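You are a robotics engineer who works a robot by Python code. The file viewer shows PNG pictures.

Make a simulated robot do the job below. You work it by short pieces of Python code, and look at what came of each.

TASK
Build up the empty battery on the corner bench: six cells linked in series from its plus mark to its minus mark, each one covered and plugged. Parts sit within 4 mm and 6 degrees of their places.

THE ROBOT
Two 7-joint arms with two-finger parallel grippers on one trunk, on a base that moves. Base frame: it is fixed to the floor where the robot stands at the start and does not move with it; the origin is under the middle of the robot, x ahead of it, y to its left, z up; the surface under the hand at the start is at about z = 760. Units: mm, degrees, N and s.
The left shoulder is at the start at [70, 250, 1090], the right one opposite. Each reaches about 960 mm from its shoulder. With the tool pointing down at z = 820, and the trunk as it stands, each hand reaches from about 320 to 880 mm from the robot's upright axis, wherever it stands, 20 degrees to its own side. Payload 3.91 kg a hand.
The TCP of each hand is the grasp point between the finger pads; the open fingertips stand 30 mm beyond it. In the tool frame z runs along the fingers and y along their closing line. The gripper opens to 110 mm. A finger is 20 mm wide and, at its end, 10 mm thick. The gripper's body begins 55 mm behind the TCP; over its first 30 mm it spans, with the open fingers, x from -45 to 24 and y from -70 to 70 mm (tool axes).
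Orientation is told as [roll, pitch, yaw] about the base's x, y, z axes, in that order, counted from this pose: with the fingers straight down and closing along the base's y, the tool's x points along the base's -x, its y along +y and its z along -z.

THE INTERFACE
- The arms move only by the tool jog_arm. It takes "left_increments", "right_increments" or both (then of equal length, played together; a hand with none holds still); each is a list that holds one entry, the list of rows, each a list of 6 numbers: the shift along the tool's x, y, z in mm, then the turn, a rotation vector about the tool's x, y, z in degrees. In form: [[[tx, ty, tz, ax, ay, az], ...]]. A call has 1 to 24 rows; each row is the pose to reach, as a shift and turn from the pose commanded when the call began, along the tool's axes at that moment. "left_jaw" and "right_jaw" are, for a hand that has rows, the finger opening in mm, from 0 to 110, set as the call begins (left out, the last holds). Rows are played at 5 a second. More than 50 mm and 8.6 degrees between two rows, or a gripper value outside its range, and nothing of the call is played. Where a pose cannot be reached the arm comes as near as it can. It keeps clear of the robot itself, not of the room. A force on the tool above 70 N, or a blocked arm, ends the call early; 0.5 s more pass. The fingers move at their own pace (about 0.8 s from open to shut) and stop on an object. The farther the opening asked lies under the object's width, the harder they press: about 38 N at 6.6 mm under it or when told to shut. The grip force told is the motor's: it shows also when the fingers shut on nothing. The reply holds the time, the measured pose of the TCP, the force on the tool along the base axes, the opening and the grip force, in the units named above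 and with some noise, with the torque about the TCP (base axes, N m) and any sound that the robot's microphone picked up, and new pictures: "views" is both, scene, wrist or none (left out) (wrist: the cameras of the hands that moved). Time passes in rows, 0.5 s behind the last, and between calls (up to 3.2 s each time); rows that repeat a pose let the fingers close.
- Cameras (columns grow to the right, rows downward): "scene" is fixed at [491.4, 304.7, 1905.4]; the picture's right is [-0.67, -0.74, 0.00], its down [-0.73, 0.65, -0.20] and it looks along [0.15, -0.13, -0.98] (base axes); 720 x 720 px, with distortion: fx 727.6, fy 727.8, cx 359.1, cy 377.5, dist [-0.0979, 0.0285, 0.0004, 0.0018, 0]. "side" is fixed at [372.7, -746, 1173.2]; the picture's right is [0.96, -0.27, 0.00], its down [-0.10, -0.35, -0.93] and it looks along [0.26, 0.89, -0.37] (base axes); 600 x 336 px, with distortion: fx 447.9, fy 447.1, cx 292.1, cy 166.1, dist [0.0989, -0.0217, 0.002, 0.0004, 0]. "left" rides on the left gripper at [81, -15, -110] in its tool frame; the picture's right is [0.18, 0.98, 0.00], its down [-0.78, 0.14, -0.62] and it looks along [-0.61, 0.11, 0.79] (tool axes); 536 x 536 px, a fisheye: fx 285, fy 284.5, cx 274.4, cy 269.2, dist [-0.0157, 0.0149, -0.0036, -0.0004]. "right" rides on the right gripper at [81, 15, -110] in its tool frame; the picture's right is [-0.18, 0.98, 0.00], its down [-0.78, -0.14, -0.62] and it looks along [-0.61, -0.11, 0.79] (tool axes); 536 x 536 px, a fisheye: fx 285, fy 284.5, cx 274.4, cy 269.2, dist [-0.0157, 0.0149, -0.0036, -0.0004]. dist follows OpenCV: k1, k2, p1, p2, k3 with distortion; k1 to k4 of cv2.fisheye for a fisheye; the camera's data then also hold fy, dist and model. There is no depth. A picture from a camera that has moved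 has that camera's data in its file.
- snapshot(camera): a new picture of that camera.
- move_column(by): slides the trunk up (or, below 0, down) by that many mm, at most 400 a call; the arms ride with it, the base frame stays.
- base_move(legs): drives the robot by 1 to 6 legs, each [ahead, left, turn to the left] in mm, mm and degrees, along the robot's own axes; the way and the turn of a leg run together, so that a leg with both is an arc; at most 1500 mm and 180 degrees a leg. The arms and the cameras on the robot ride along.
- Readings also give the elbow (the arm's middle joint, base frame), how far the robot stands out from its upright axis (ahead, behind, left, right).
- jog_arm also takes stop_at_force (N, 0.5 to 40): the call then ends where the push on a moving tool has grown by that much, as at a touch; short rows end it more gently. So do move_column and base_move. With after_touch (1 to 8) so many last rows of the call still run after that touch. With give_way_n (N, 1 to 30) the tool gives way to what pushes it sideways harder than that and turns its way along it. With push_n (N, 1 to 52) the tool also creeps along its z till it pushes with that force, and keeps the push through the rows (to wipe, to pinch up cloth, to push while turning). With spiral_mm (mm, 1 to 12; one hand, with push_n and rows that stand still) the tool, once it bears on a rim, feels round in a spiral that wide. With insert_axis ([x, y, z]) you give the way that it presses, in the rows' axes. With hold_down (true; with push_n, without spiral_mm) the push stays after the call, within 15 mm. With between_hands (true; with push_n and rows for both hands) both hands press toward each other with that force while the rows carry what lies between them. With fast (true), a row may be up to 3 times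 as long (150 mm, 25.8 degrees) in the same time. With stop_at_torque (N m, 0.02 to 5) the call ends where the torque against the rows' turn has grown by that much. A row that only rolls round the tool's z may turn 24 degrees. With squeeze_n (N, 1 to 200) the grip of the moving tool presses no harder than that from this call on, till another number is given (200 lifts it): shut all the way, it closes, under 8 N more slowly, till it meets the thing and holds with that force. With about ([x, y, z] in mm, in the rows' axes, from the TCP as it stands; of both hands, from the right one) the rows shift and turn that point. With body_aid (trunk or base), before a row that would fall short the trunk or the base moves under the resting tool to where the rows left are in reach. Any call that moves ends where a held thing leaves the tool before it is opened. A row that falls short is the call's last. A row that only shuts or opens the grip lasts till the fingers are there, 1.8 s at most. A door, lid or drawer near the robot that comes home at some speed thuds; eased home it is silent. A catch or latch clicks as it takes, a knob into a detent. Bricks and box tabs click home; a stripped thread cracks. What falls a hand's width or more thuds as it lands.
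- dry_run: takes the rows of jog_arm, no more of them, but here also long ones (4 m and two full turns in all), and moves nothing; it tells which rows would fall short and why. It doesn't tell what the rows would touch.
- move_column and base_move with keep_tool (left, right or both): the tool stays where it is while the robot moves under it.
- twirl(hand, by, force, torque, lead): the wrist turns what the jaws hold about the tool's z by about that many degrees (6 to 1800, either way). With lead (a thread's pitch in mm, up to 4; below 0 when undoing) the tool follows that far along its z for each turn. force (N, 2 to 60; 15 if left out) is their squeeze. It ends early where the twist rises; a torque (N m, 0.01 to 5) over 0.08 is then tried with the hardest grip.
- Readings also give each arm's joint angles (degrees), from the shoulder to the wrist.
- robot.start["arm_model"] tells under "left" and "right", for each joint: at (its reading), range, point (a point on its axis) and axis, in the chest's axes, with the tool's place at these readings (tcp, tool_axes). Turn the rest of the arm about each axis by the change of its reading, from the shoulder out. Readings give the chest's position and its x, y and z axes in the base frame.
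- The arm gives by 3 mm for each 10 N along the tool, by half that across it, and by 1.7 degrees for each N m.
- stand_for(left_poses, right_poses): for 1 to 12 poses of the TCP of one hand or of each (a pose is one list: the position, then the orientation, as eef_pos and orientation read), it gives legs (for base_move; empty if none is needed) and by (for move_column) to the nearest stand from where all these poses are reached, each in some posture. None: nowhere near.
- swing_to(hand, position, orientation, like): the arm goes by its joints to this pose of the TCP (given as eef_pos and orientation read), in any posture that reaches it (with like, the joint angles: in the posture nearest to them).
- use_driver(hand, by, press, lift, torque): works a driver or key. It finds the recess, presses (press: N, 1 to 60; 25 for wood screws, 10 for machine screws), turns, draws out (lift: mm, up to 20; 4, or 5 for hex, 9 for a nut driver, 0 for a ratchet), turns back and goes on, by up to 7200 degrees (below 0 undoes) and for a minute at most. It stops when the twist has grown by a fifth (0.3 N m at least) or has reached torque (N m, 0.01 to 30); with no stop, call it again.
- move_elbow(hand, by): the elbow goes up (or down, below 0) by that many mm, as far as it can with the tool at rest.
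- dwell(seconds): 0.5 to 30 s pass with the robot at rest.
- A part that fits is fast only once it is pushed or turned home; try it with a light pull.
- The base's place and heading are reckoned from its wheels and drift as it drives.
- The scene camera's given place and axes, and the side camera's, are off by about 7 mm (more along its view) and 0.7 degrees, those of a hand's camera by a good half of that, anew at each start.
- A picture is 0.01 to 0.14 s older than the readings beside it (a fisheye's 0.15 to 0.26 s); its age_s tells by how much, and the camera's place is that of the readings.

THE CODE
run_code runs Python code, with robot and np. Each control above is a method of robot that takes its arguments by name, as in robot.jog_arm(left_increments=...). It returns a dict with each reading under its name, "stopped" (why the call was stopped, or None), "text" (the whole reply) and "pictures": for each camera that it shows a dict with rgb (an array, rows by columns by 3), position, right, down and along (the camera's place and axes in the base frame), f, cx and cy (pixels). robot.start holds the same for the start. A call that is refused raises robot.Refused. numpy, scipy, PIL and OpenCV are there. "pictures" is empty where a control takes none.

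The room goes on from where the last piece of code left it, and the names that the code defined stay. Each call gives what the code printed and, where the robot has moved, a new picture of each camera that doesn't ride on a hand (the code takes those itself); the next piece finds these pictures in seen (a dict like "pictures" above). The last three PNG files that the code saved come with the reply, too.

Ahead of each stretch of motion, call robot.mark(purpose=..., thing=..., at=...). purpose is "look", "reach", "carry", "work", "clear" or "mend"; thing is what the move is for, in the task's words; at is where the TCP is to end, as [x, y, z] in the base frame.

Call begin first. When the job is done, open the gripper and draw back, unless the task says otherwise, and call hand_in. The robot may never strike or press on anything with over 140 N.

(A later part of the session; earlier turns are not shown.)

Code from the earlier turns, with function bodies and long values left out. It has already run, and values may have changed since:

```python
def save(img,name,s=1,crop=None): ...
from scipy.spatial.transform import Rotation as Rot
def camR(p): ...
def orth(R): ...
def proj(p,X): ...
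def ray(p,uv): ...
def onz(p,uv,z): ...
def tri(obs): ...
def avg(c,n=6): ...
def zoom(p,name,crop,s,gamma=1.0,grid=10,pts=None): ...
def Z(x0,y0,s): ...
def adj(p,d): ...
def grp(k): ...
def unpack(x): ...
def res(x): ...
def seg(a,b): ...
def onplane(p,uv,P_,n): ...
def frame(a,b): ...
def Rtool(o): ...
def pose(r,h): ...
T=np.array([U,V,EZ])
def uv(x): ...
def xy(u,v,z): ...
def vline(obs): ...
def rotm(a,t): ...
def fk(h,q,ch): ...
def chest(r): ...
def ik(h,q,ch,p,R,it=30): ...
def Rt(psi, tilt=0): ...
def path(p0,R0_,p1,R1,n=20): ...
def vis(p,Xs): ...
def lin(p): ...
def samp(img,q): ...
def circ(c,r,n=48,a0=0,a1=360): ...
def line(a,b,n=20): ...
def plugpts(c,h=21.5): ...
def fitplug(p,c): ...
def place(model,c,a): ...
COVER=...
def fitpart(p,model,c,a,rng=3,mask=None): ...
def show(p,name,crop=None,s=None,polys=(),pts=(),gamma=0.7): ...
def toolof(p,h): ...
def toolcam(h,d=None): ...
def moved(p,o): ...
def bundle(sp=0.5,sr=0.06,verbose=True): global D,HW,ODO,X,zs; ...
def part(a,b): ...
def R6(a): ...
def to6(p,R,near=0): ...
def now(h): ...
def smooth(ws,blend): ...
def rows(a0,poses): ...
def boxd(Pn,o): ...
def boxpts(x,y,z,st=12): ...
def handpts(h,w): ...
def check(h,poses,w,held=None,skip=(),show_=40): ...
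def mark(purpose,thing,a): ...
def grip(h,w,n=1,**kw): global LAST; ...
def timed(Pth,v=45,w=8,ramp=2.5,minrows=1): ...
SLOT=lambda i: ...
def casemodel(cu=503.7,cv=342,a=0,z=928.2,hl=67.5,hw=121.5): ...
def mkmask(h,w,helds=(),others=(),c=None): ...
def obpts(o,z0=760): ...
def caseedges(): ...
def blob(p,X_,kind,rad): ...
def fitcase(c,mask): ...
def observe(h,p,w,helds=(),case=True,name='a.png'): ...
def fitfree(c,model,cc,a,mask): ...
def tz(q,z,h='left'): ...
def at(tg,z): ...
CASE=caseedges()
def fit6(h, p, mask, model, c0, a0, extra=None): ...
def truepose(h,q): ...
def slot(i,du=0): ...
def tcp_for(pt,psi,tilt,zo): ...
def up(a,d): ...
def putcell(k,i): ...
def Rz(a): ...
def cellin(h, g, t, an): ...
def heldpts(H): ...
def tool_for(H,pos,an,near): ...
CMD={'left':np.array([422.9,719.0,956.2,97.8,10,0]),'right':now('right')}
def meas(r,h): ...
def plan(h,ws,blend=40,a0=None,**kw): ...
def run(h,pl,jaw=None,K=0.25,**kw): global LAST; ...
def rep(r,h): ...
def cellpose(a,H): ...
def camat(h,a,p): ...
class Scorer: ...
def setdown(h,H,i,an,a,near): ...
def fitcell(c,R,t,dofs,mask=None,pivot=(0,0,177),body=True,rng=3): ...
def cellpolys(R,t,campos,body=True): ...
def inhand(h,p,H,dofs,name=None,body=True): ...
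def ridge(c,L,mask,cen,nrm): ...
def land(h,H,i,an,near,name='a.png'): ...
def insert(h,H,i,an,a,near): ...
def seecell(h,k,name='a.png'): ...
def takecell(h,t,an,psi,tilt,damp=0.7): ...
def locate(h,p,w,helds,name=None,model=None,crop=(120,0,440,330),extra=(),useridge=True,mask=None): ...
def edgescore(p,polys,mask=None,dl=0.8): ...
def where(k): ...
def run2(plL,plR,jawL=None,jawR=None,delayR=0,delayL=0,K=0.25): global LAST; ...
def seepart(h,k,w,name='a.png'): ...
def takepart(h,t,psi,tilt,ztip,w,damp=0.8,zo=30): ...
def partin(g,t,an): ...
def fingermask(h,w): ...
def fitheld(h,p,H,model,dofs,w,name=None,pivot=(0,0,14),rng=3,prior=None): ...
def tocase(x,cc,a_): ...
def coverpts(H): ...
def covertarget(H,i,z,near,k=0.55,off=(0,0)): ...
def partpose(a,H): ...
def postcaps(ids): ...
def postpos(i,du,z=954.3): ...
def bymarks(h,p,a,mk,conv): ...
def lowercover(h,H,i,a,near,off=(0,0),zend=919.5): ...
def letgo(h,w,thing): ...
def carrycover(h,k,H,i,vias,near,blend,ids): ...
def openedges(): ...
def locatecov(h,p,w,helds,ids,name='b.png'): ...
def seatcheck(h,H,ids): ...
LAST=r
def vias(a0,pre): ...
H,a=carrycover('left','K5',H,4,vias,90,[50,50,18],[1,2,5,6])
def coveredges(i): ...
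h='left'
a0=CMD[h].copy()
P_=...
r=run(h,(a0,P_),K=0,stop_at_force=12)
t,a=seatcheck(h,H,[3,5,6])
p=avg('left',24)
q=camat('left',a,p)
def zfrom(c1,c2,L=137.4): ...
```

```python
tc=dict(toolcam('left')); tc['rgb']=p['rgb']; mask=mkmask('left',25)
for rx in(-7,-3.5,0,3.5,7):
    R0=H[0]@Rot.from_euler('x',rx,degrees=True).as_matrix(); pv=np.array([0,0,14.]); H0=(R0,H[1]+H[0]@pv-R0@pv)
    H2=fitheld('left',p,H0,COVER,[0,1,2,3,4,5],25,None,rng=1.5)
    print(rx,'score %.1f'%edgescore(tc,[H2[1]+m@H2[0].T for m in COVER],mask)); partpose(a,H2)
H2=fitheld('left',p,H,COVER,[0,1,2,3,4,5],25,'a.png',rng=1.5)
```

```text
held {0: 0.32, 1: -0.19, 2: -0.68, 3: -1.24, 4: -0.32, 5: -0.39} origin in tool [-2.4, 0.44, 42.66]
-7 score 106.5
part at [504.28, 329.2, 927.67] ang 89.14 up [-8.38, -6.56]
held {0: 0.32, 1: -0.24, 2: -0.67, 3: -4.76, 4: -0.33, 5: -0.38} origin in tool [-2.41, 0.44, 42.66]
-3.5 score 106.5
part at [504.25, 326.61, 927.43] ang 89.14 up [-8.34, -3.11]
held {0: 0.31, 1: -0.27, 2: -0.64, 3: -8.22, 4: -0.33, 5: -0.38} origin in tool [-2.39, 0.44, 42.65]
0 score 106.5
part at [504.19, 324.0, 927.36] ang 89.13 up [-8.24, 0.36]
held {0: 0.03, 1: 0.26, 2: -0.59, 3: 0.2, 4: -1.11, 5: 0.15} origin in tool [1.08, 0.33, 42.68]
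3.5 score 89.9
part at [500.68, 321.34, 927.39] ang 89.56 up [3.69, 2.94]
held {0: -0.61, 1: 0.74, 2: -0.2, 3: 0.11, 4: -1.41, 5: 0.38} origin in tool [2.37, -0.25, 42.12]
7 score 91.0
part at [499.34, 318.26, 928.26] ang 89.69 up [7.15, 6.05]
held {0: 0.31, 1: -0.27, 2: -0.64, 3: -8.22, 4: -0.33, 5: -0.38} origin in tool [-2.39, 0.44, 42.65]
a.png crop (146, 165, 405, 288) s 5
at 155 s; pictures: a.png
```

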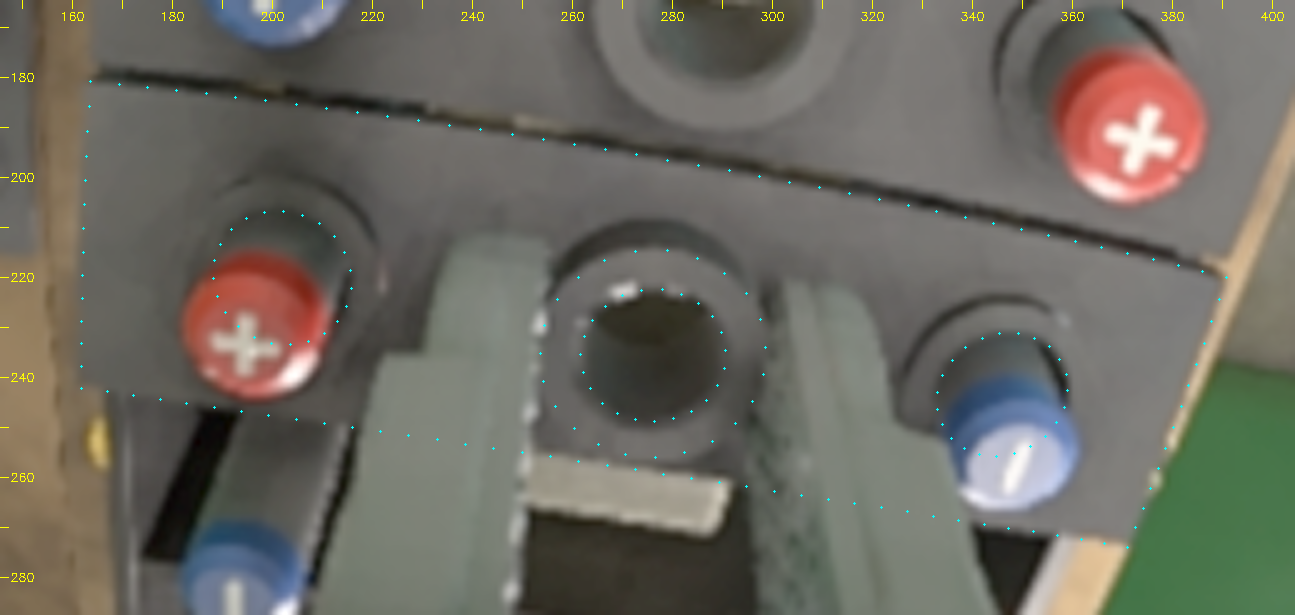

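```python
R0=np.diag([-1.,1,-1]); print(now('left').round(1), to6(*pose(LAST,'left'),90).round(1), now('right').round(1))
partpose(a,H2); H=H2
tg=tool_for(H,[502.0,324.1,928.6],179.5,90); print(tg.round(2), (tg-a).round(2)); partpose(tg,H)
b=check('left',np.array([a,tg,up(tg,-6)]),25)
def seatcheck(h,H,ids):
    p=avg(h,8); H2=fitheld(h,p,H,COVER,[0,1,2,3,4,5],25,'a.png',rng=1.5); a,q=locatecov(h,p,25,coverpts(H2),ids); t=partpose(a,H2)
    return t,a,H2
```

```text
[499.6 322.9 971.9  89.7  -0.1   0.5] [500.  323.2 972.8  89.8  -0.    0.5] [660.2 154.2 829.7   3.6  -0.1   0.1]
part at [501.31, 326.72, 927.36] ang 179.53 up [0.01, -8.24]
[502.2 327.6 971.2  89.5  -7.9   0.4] [ 0.7  3.5  1.2 -0.  -8.3  0.1]
part at [502.0, 324.1, 928.6] ang 179.50 up [0.0, 0.0]
left 3 rows; ik err 0.0 q end [ 82.  65. -91. 122. -93.  78. -34.] j6 max 85 j7 -34..-29 elbow [ 285.  652. 1191.]
  near: {'fing/Bp': -8, 'fing/case': 6, 'fing/Ep': 19, 'fing/Cp': 22}
at 155 s; pictures: none, as the robot has not moved
```

```python
h='left'; CMD[h]=a+[-.4,0,0,0,0,0]
mark('mend','cover',up(tg,-4.5))
r=run(h,(CMD[h].copy(),np.array([CMD[h]+(tg-CMD[h])*k for k in(.35,.7,1)])),K=0)
t,a,H=seatcheck(h,H,[3,5,6])
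```

```text
left t 156.0 | at [500.5, 327.6, 973.5, 89.6, -7.7, 0.6] | F [4.7 0.9 1.7] open 24.8 grip 38.2 elbow [ 281.  655. 1194.] q [83, 66, -90, 123, -93, 79, -33]
    miss [-2.0, 0.3, 2.2, 0.2, 0.3, 0.3]
held {0: -0.11, 1: 0.03, 2: 0.67, 3: -0.04, 4: 0.34, 5: 0.08} origin in tool [-2.27, 0.23, 41.99]
a.png crop (146, 166, 405, 288) s 5
true [501.3, 328.86, 970.95, 89.27, -7.55, 0.54] vs cmd [-0.9, 1.3, -0.2, -0.2, 0.4, 0.2] scores [(-244, [0.1, 1.1, -1.3]), (-244, [0.1, 1.1, -1.3]), (-244, [0.1, 1.1, -1.4])]
b.png crop (120, 0, 440, 330) s 4
part at [501.42, 325.6, 929.03] ang 179.41 up [-0.52, -0.39]
at 156 s; pictures: scene, side, a.png, b.png
```

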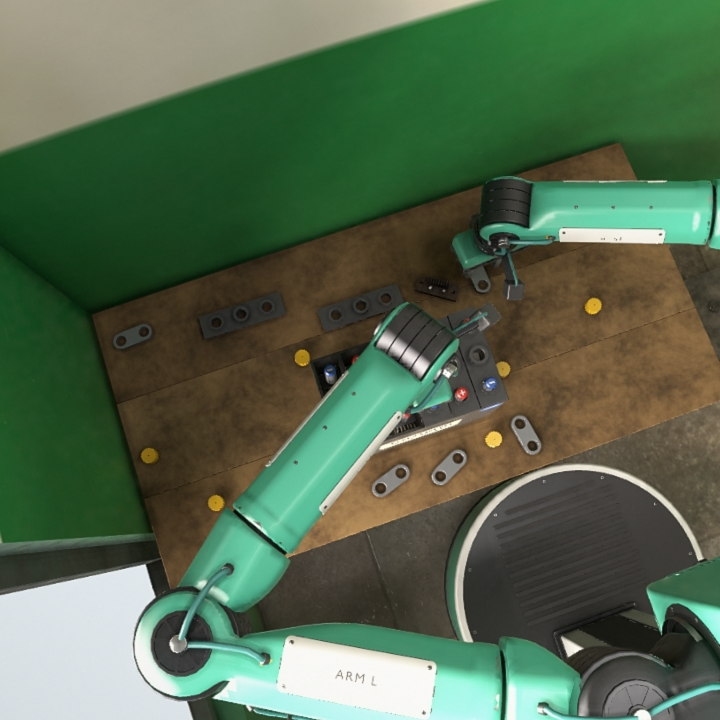

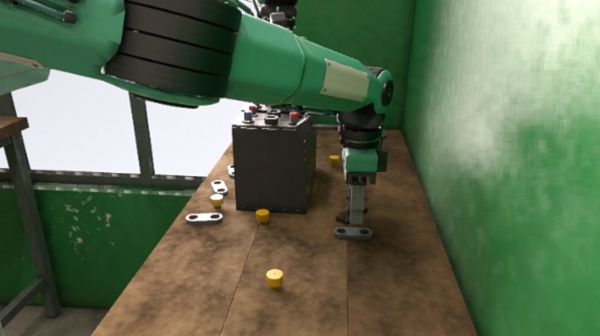

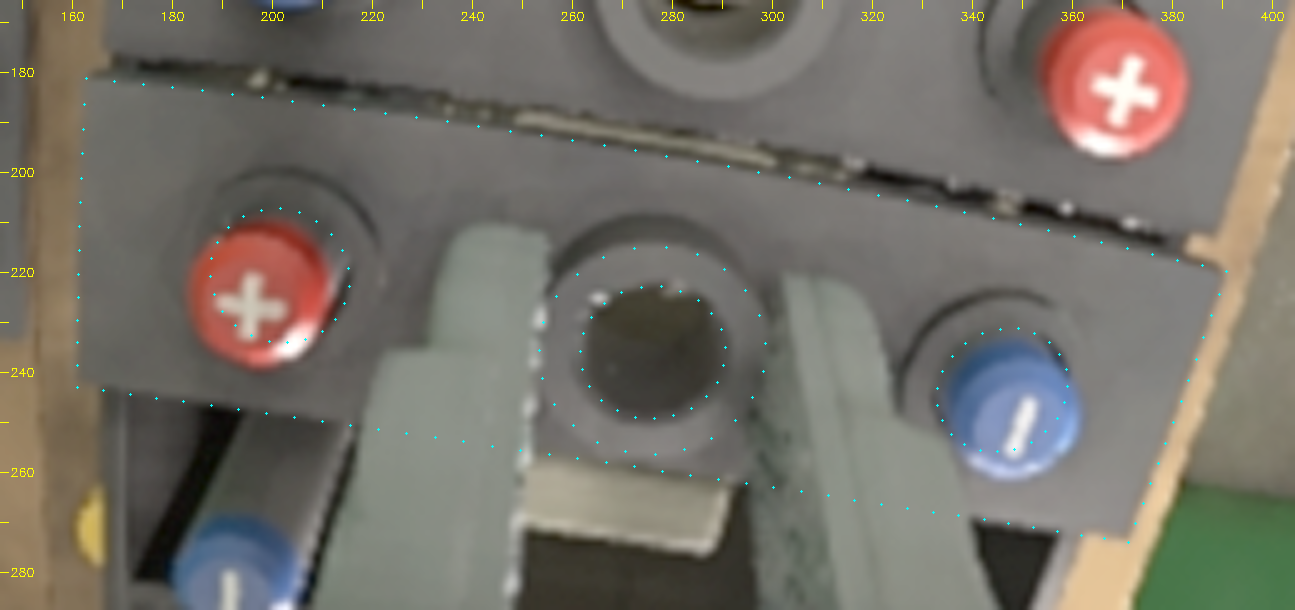

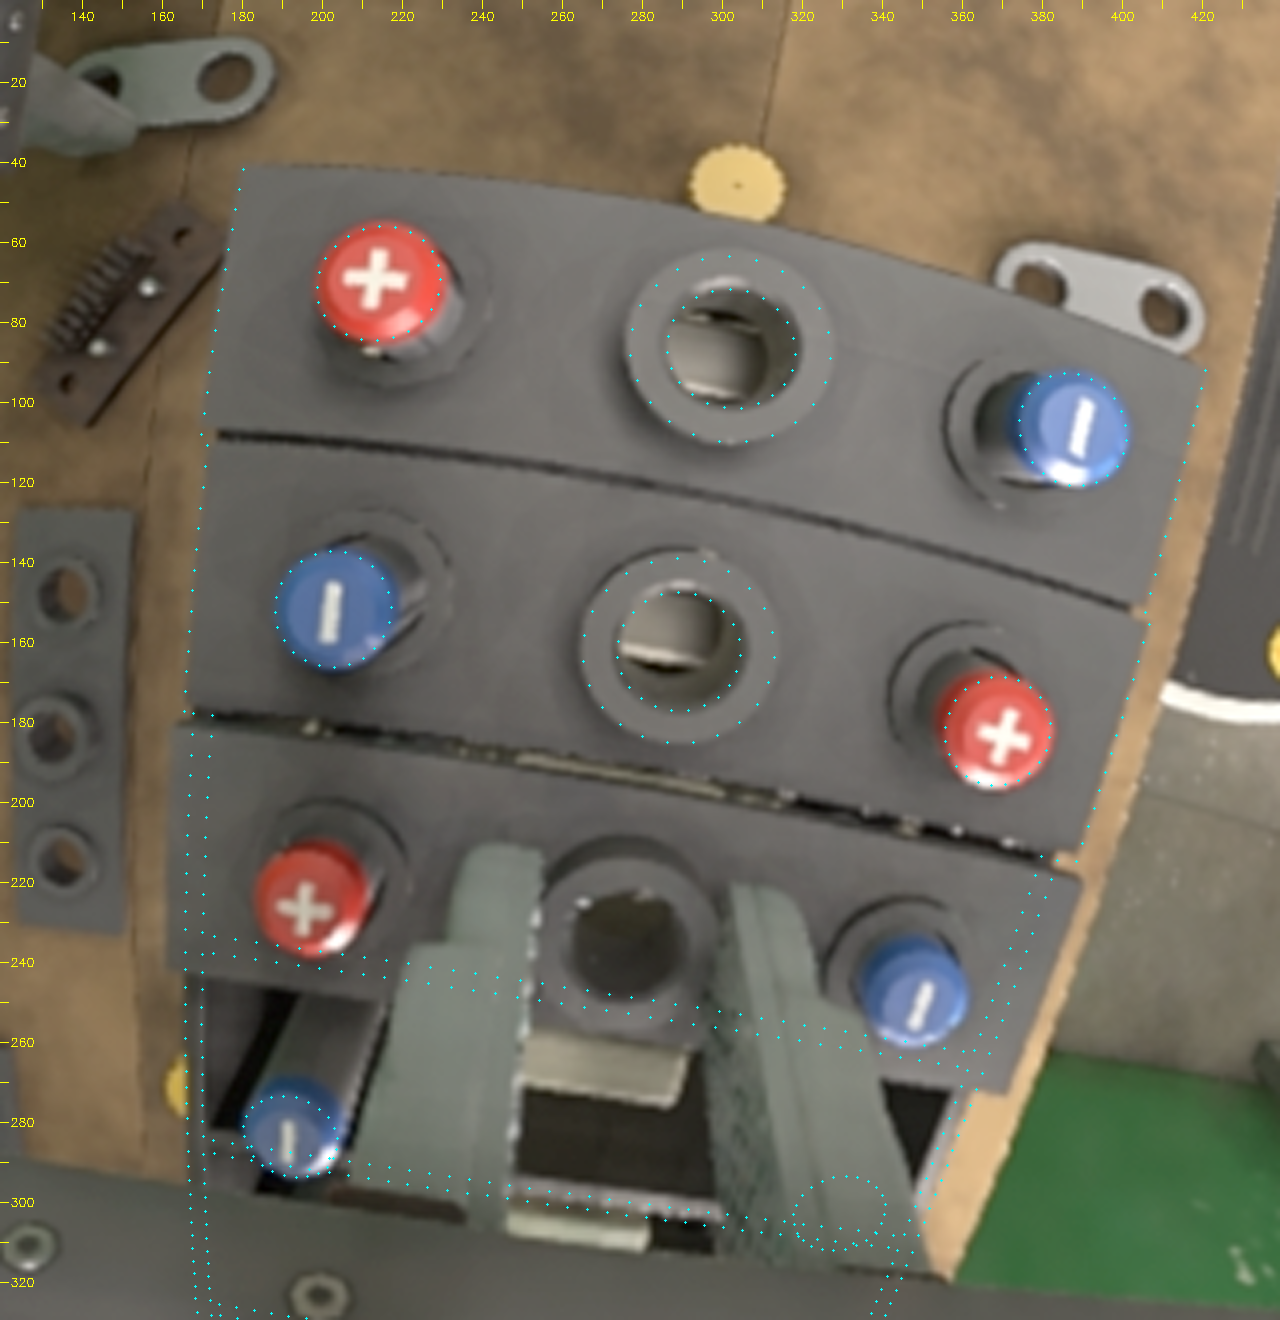

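```python
h='left'; a0=a.copy(); CMD[h]=a.copy()
P_=np.array([a0+[du,dv,dz,0,0,0] for du,dv,dz in((1.0,-1.7,0),(1.0,-1.7,-1),(1.0,-1.6,-3),(1.0,-1.6,-5.5),(1.0,-1.6,-8.5))])
r=run(h,(a0,P_),K=0,stop_at_force=7)
CMD[h][2]=meas(r,h)[2]-2
t,a,H=seatcheck(h,H,[3,5,6])
```

```text
left t 157.6 | at [498.8, 327.2, 971.3, 89.7, -8.1, 0.4] | F [0.2 0.3 0.8] open 25.1 grip 37.8 elbow [ 280.  655. 1191.] q [82, 66, -90, 123, -93, 79, -33]
    ["stopped in row 5 (left hand): the force on the tool changed by as much as was asked; the commanded pose now lies on the row's line, as far along as the tool got"]
    miss [-2.6, -0.7, 9.1, 0.3, -0.5, -0.1]
held {0: 0.28, 1: -0.02, 2: 0.05, 3: -6.67, 4: 0.42, 5: -0.13} origin in tool [-3.88, 0.41, 41.62]
a.png crop (144, 166, 404, 291) s 5
true [501.38, 327.25, 969.74, 89.37, -7.81, 0.39] vs cmd [-0.9, -0.0, 0.2, 0.1, -0.3, -0.1] scores [(-247, [0.4, 0.3, -0.8]), (-247, [0.4, 0.3, -0.8]), (-247, [0.4, 0.3, -0.8])]
b.png crop (120, 0, 440, 330) s 4
part at [501.24, 325.44, 927.97] ang 179.34 up [-0.86, -6.78]
at 158 s; pictures: scene, side, a.png, b.png
```

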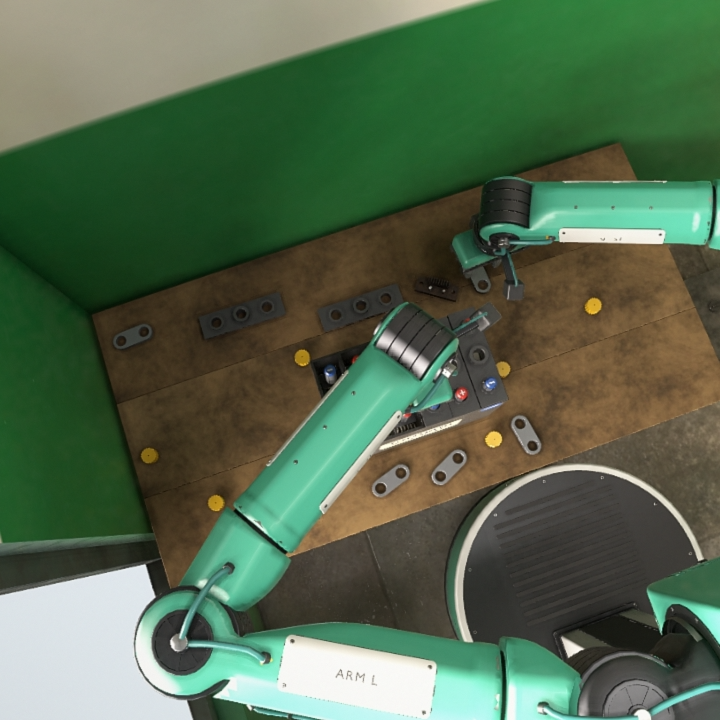

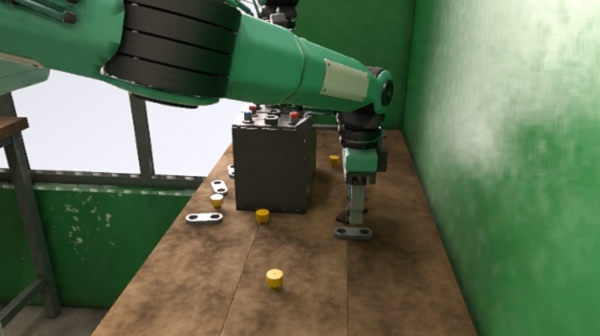

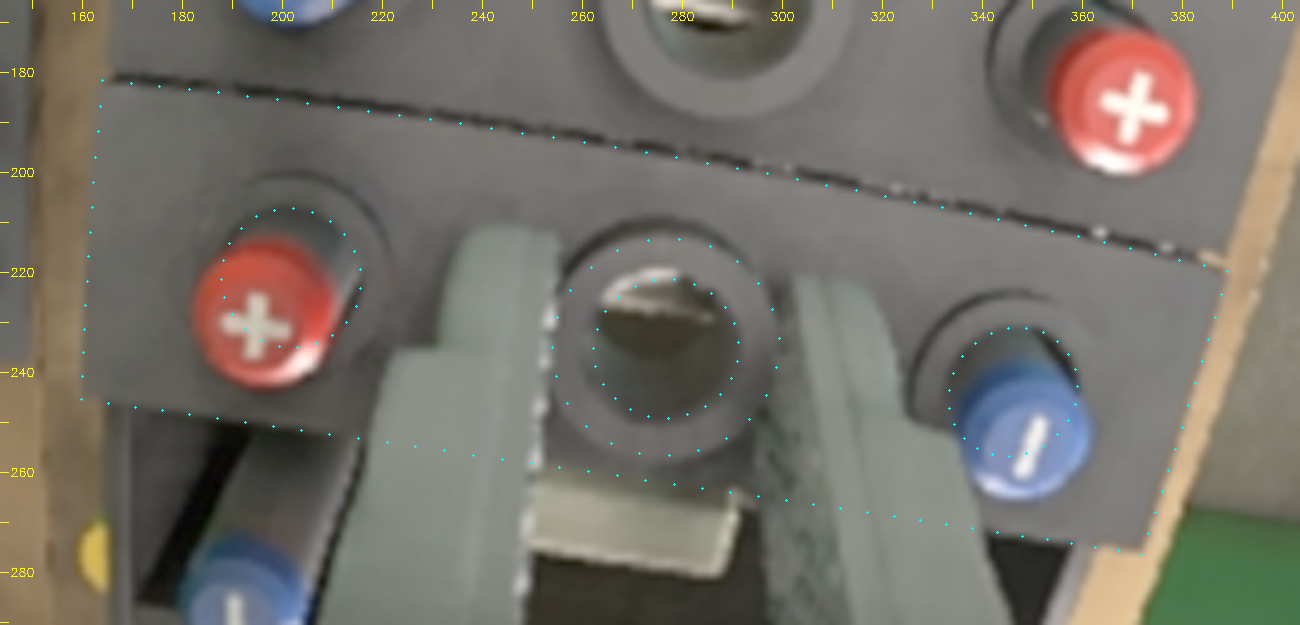

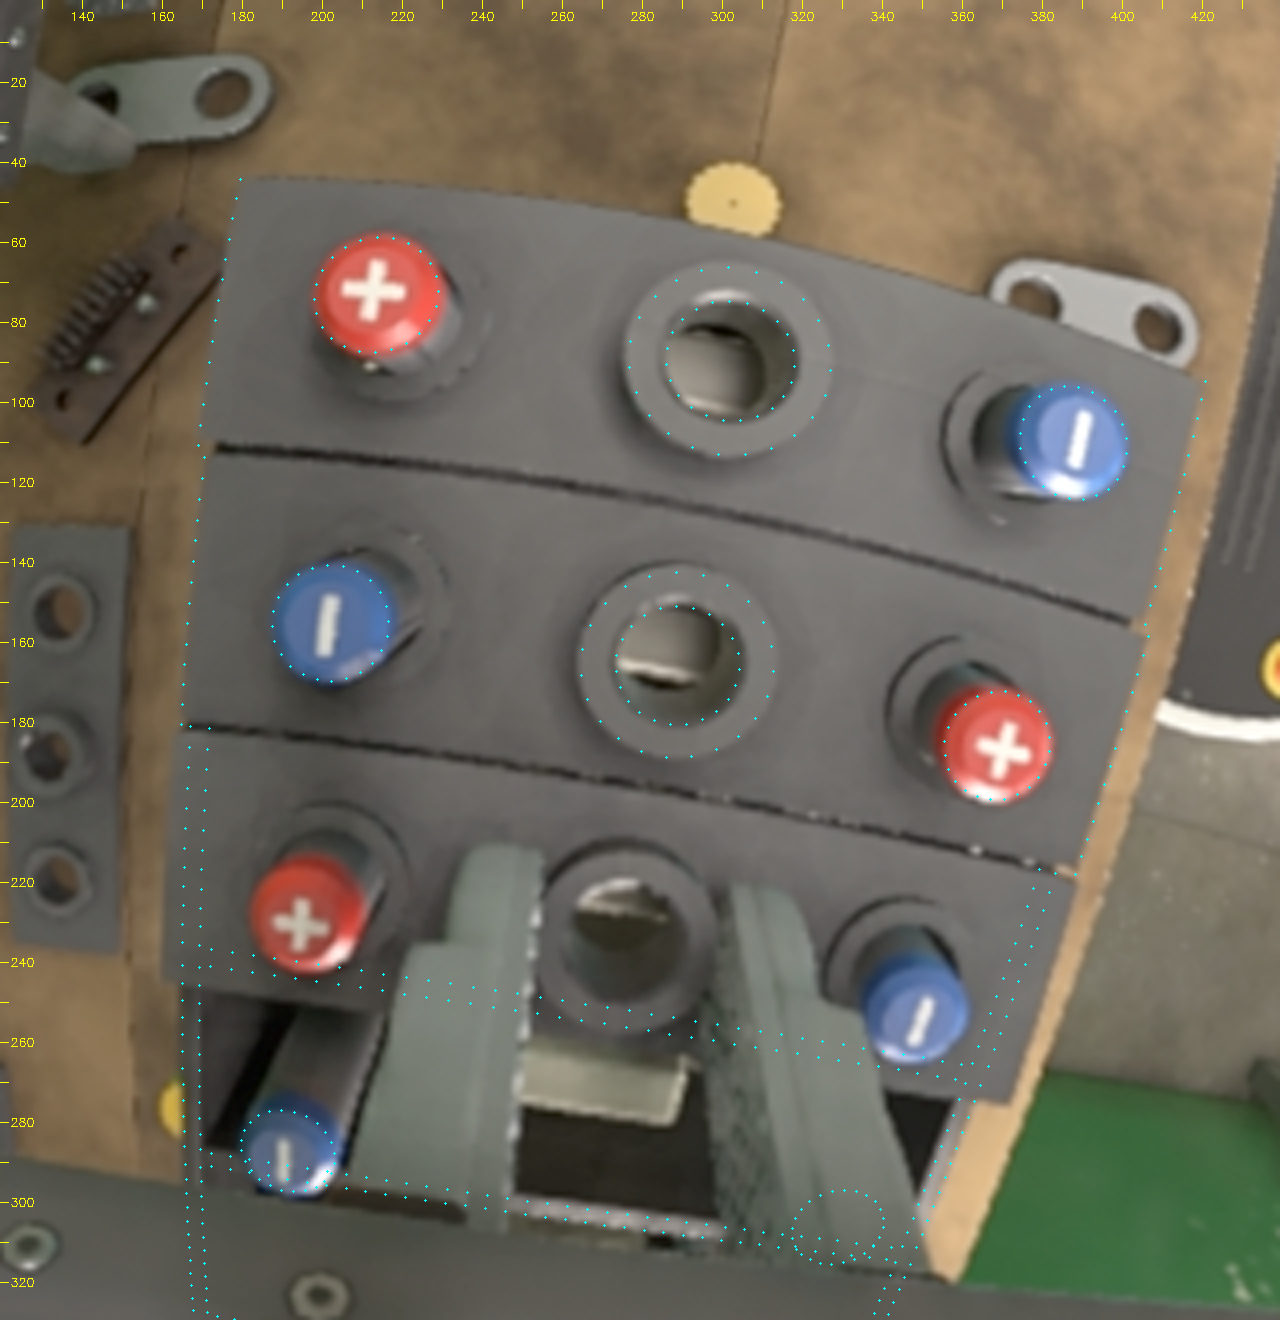

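```python
p=avg('left',24); q=camat('left',a,p)
zoom(p,'a.png',(150,130,270,310),9,0.5,5)
zoom(p,'b.png',(280,150,410,320),9,0.5,5)
print(uv(q['position']))
print([ (np.round(m.min(0),1).tolist(),np.round(m.max(0),1).tolist()) for m in CASE])
import os,glob
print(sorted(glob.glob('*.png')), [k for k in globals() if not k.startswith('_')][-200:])
```

```text
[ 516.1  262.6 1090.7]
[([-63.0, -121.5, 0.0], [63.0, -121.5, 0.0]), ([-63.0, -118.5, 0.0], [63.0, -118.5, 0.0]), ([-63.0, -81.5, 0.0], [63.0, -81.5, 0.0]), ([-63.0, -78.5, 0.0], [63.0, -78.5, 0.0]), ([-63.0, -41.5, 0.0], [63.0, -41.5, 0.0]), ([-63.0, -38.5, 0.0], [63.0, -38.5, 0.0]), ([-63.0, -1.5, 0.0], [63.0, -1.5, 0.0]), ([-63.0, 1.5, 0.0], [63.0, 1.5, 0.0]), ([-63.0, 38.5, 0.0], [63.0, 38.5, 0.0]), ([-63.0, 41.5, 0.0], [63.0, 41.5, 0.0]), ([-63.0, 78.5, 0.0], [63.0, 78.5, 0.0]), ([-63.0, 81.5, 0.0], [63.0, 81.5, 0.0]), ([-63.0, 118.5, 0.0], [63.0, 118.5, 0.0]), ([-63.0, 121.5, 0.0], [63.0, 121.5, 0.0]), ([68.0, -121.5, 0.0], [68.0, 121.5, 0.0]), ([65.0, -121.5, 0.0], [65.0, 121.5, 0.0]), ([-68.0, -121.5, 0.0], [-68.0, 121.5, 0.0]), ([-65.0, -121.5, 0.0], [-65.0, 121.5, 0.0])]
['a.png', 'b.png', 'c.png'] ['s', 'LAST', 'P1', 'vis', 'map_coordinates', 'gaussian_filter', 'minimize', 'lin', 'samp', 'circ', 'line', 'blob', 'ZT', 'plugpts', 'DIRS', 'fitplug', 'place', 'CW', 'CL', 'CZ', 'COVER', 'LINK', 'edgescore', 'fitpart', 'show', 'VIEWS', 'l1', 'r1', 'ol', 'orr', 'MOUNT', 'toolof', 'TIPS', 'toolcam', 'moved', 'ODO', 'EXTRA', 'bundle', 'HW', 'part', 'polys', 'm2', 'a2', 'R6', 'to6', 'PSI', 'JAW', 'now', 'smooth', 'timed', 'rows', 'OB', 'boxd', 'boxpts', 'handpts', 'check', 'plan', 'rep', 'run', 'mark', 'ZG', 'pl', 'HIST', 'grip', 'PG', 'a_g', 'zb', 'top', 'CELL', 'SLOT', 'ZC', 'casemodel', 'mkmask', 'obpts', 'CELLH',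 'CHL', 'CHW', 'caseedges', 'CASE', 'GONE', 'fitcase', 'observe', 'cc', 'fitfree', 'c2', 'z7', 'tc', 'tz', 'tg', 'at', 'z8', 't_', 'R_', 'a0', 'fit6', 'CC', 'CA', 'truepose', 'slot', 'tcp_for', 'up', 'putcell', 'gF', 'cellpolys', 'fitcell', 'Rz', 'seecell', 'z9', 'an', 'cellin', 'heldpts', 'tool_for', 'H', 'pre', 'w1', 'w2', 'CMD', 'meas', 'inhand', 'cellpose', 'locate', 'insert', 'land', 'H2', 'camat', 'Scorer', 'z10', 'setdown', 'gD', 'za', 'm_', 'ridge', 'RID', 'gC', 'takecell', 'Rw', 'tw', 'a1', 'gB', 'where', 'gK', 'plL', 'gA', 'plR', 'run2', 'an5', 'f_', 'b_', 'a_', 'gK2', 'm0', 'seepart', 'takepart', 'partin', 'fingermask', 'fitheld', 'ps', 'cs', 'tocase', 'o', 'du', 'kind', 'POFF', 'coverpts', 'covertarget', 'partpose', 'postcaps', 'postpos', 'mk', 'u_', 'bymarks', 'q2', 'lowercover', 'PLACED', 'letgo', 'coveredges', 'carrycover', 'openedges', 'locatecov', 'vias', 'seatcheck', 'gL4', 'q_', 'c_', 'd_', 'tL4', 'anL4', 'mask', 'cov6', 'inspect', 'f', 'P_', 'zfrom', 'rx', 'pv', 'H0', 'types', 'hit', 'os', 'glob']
at 158 s; pictures: a.png, b.png
```

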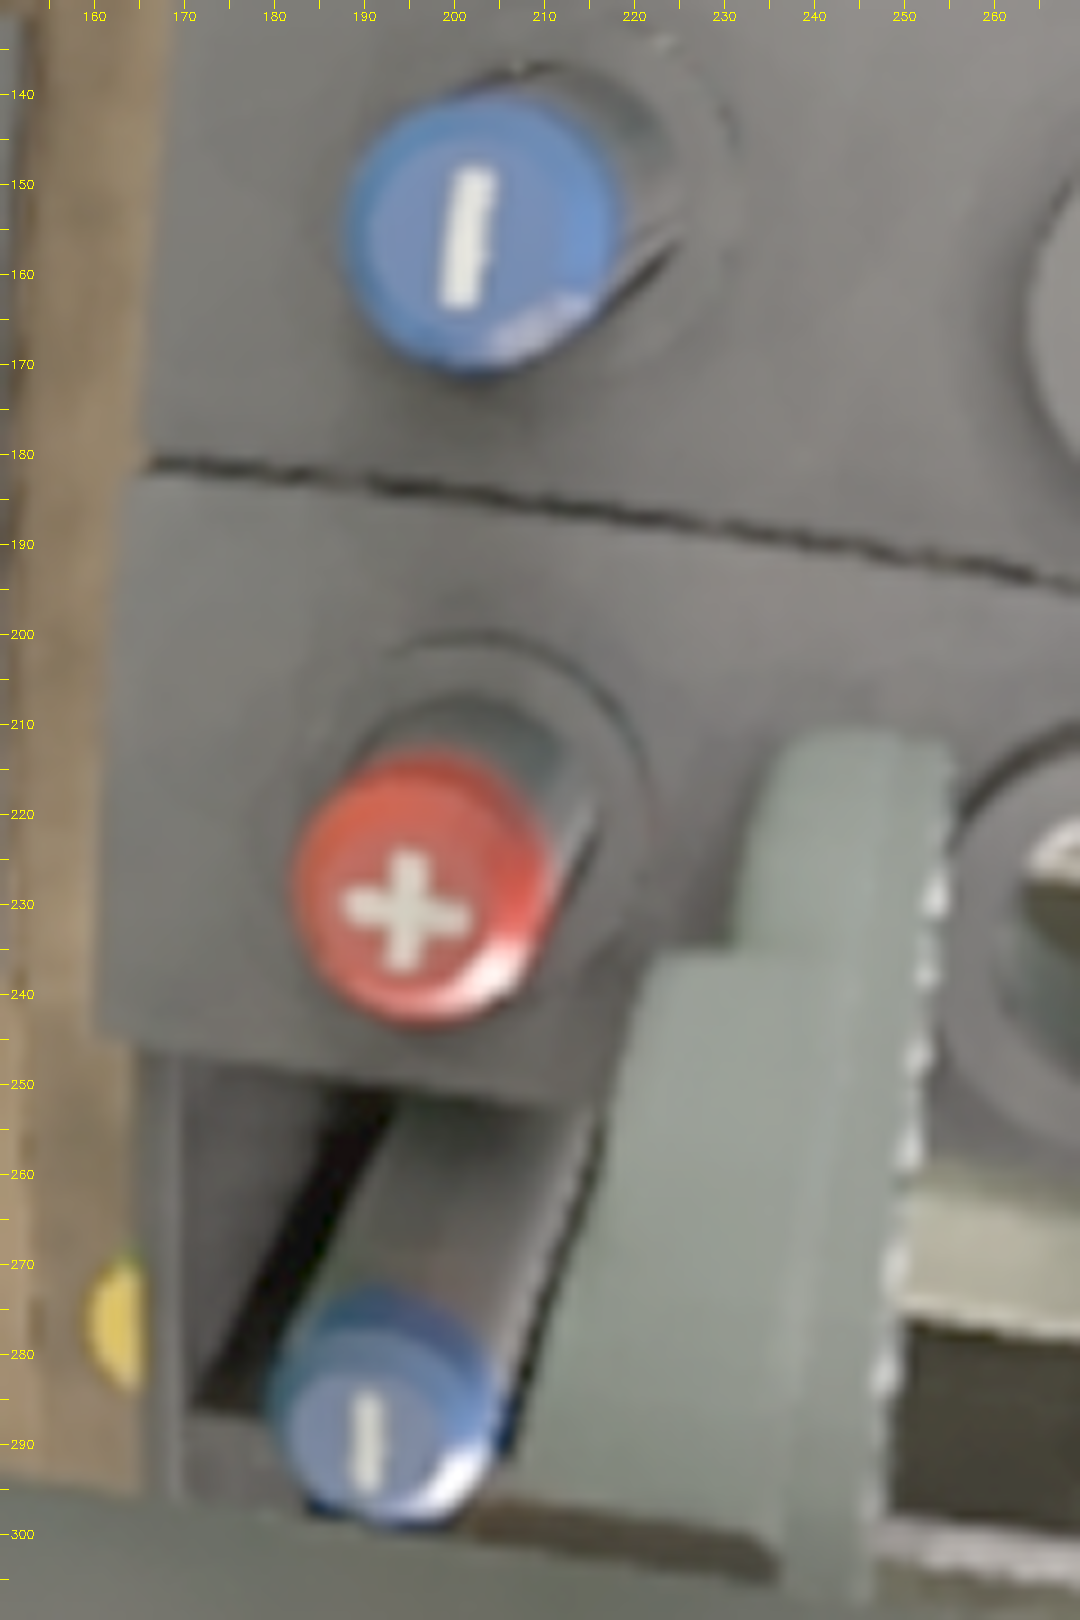

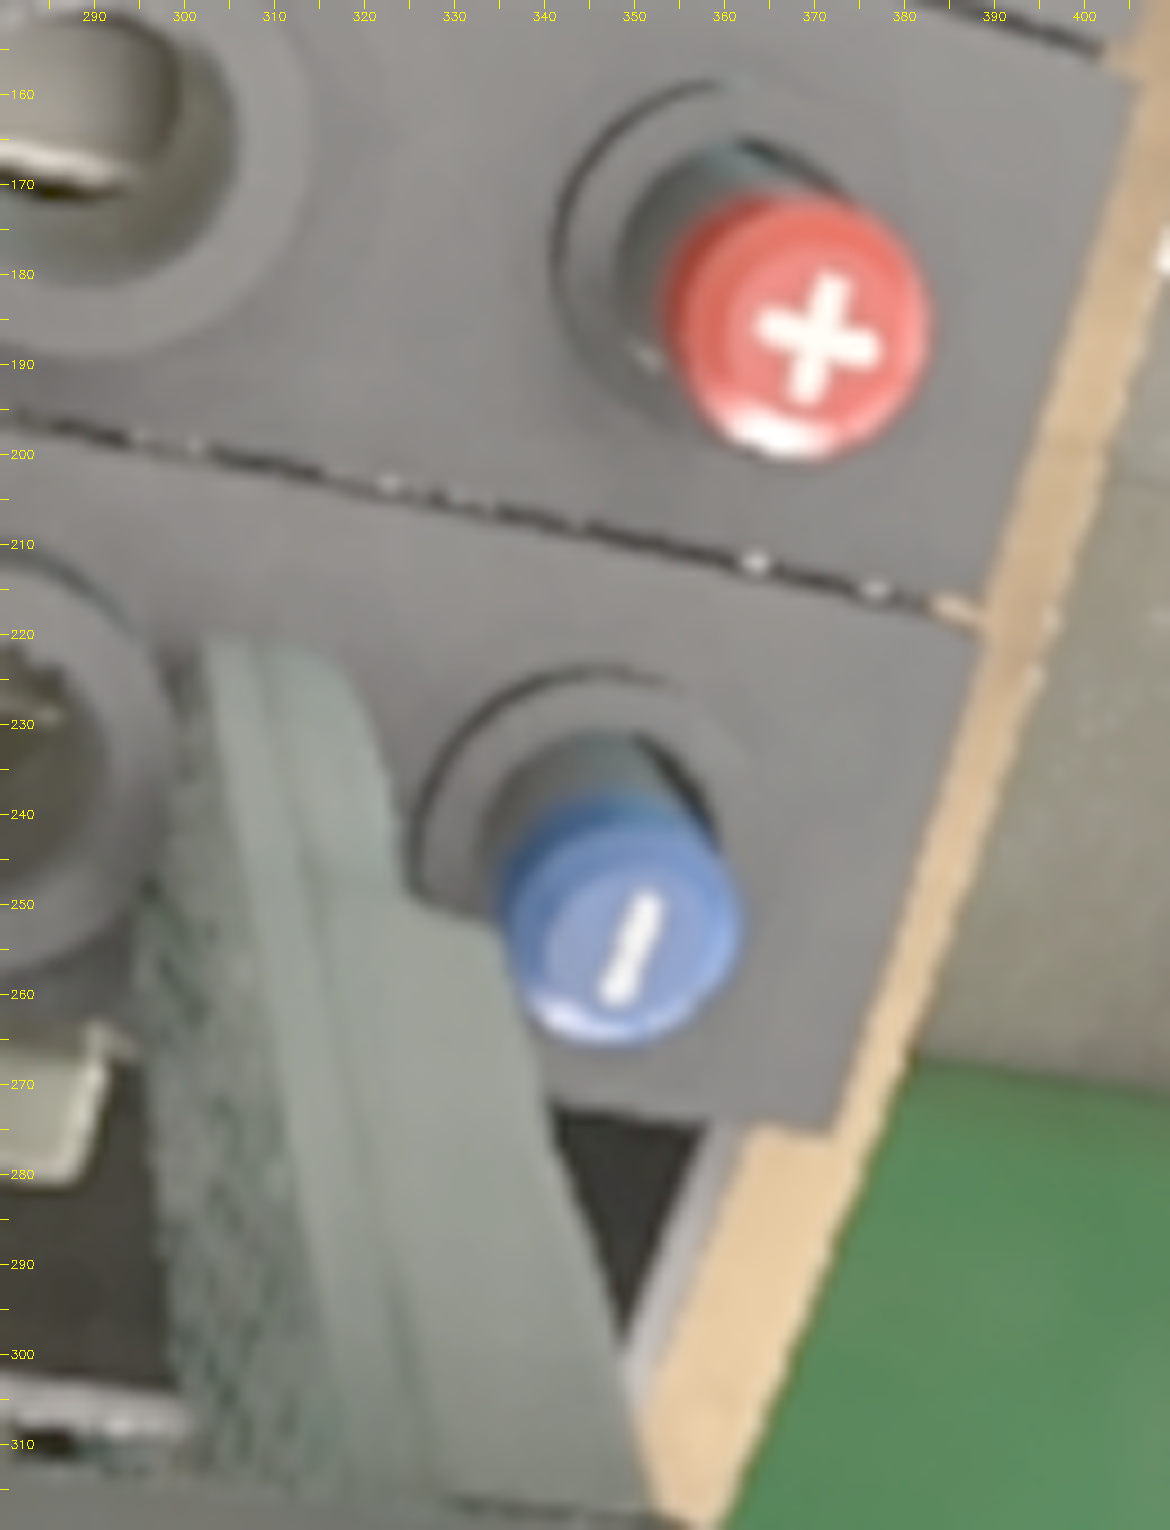

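```python
for n,c_ in dict(s4b=(194.7,230.7),s4f=(349.7,255),s5b=(201.5,156),s5f=(370.5,187.3),s3b=(190.3,289.8),s6b=(213,72),s6f=(389.3,109.5)).items(): print(n,uv(onz(q,np.array([c_]),954.3))[0].round(1))
print('held near',zfrom((164,182),(388.7,220)));print('held far',zfrom((160,244.3),(372.3,275.7)))
print('5 far',zfrom((165,180.3),(389.3,217.5)));print('5 near',zfrom((172.5,112.7),(406.5,158.5)))
print('partition 2-3 near edge',uv(onz(q,np.array([(250,298.3),(262,299.5),(285,302.7),(298,304.3)]),928.2)).round(1).tolist())
print('far edge',uv(onz(q,np.array([(250,303.3),(262,304.8),(285,308),(298,309.8)]),928.2)).round(1).tolist())
print([slot(i).round(1) for i in range(1,7)])
pp=avg('right',12); zoom(pp,'a.png',(0,0,536,536),2,0.7,50)
```

```text
s4b [545.  323.9 954.3]
s4f [459.7 324.6 954.3]
s5b [544.7 284.1 954.3]
s5f [459.6 285.  954.3]
s3b [546.3 362.2 954.3]
s6b [544.8 242.6 954.3]
s6f [460.1 243.4 954.3]
held near (933.6, [[570.1, 304.7], [432.7, 305.7]], np.float64(501.4))
held far (938.5, [[570.3, 343.0], [432.9, 343.9]], np.float64(501.6))
5 far (932.8, [[569.8, 303.8], [432.4, 304.2]], np.float64(501.1))
5 near (931.1, [[569.3, 264.1], [431.9, 265.4]], np.float64(500.6))
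partition 2-3 near edge [[509.2, 381.3, 928.2], [500.7, 381.0, 928.2], [484.1, 381.2, 928.2], [474.5, 381.3, 928.2]]
far edge [[508.6, 385.7, 928.2], [500.0, 385.7, 928.2], [483.1, 386.0, 928.2], [473.4, 386.2, 928.2]]
[array([503.2, 444. , 928.2]), array([502.8, 404. , 928.2]), array([502.5, 364. , 928.2]), array([502.1, 324. , 928.2]), array([501.8, 284. , 928.2]), array([501.4, 244. , 928.2])]
at 158 s; pictures: a.png
```

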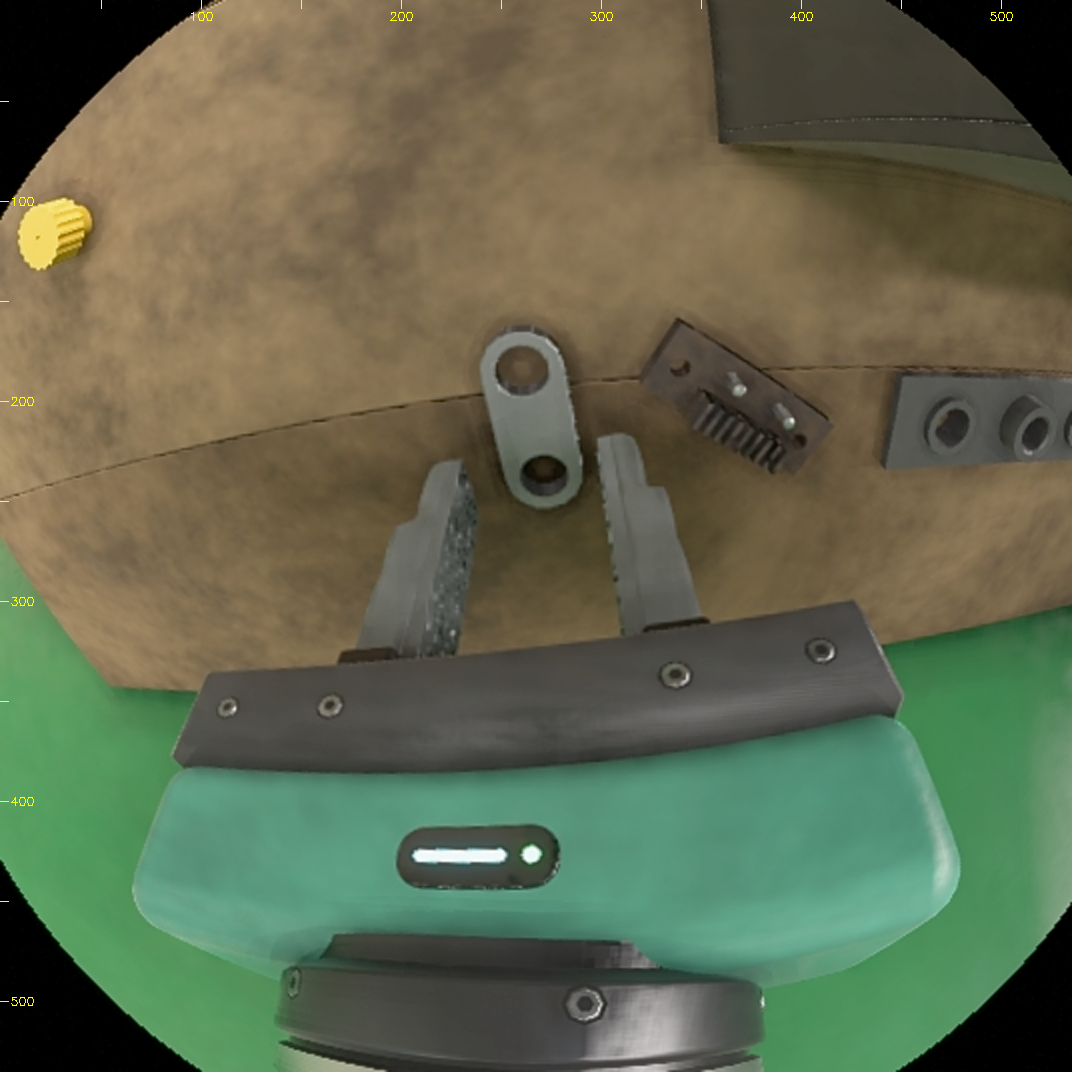

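```python
h='left'; a0=a.copy(); CMD[h]=a.copy(); mark('mend','cover',up(a,-3.5))
P_=np.array([a0+[du,dv,dz,0,0,0] for du,dv,dz in((.3,-.8,.6),(.5,-1.7,.6),(.5,-1.7,-.6),(.5,-1.2,-2),(.5,-.5,-4),(.5,0,-7.5))])
r=run(h,(a0,P_),K=0,stop_at_force=10)
CMD[h]=a0+[.5,0,-3,0,0,0]
t,a,H=seatcheck(h,H,[3,5,6])
```

```text
left t 159.2 | at [500.1, 325.9, 967.6, 89.7, -8.3, 0.4] | F [-1.5  0.3  6.3] open 25.1 grip 37.8 elbow [ 281.  650. 1191.] q [82, 66, -90, 123, -93, 78, -33]
    miss [-1.4, -1.9, 4.9, 0.2, -0.6, 0.0]
held {0: -0.3, 1: 0.46, 2: 0.6, 3: 1.58, 4: -0.11, 5: 0.01} origin in tool [-2.9, 0.14, 41.24]
a.png crop (144, 165, 404, 290) s 5
true [502.11, 326.76, 967.23, 89.36, -8.04, 0.36] vs cmd [0.2, -0.5, 0.5, -0.0, -0.2, -0.0] scores [(-240, [0.9, 0.5, 0.3]), (-240, [0.9, 0.5, 0.3]), (-240, [0.9, 0.5, 0.3])]
b.png crop (120, 0, 440, 330) s 4
part at [502.2, 323.87, 925.98] ang 179.35 up [-0.7, -4.98]
at 159 s; pictures: scene, side, a.png, b.png
```

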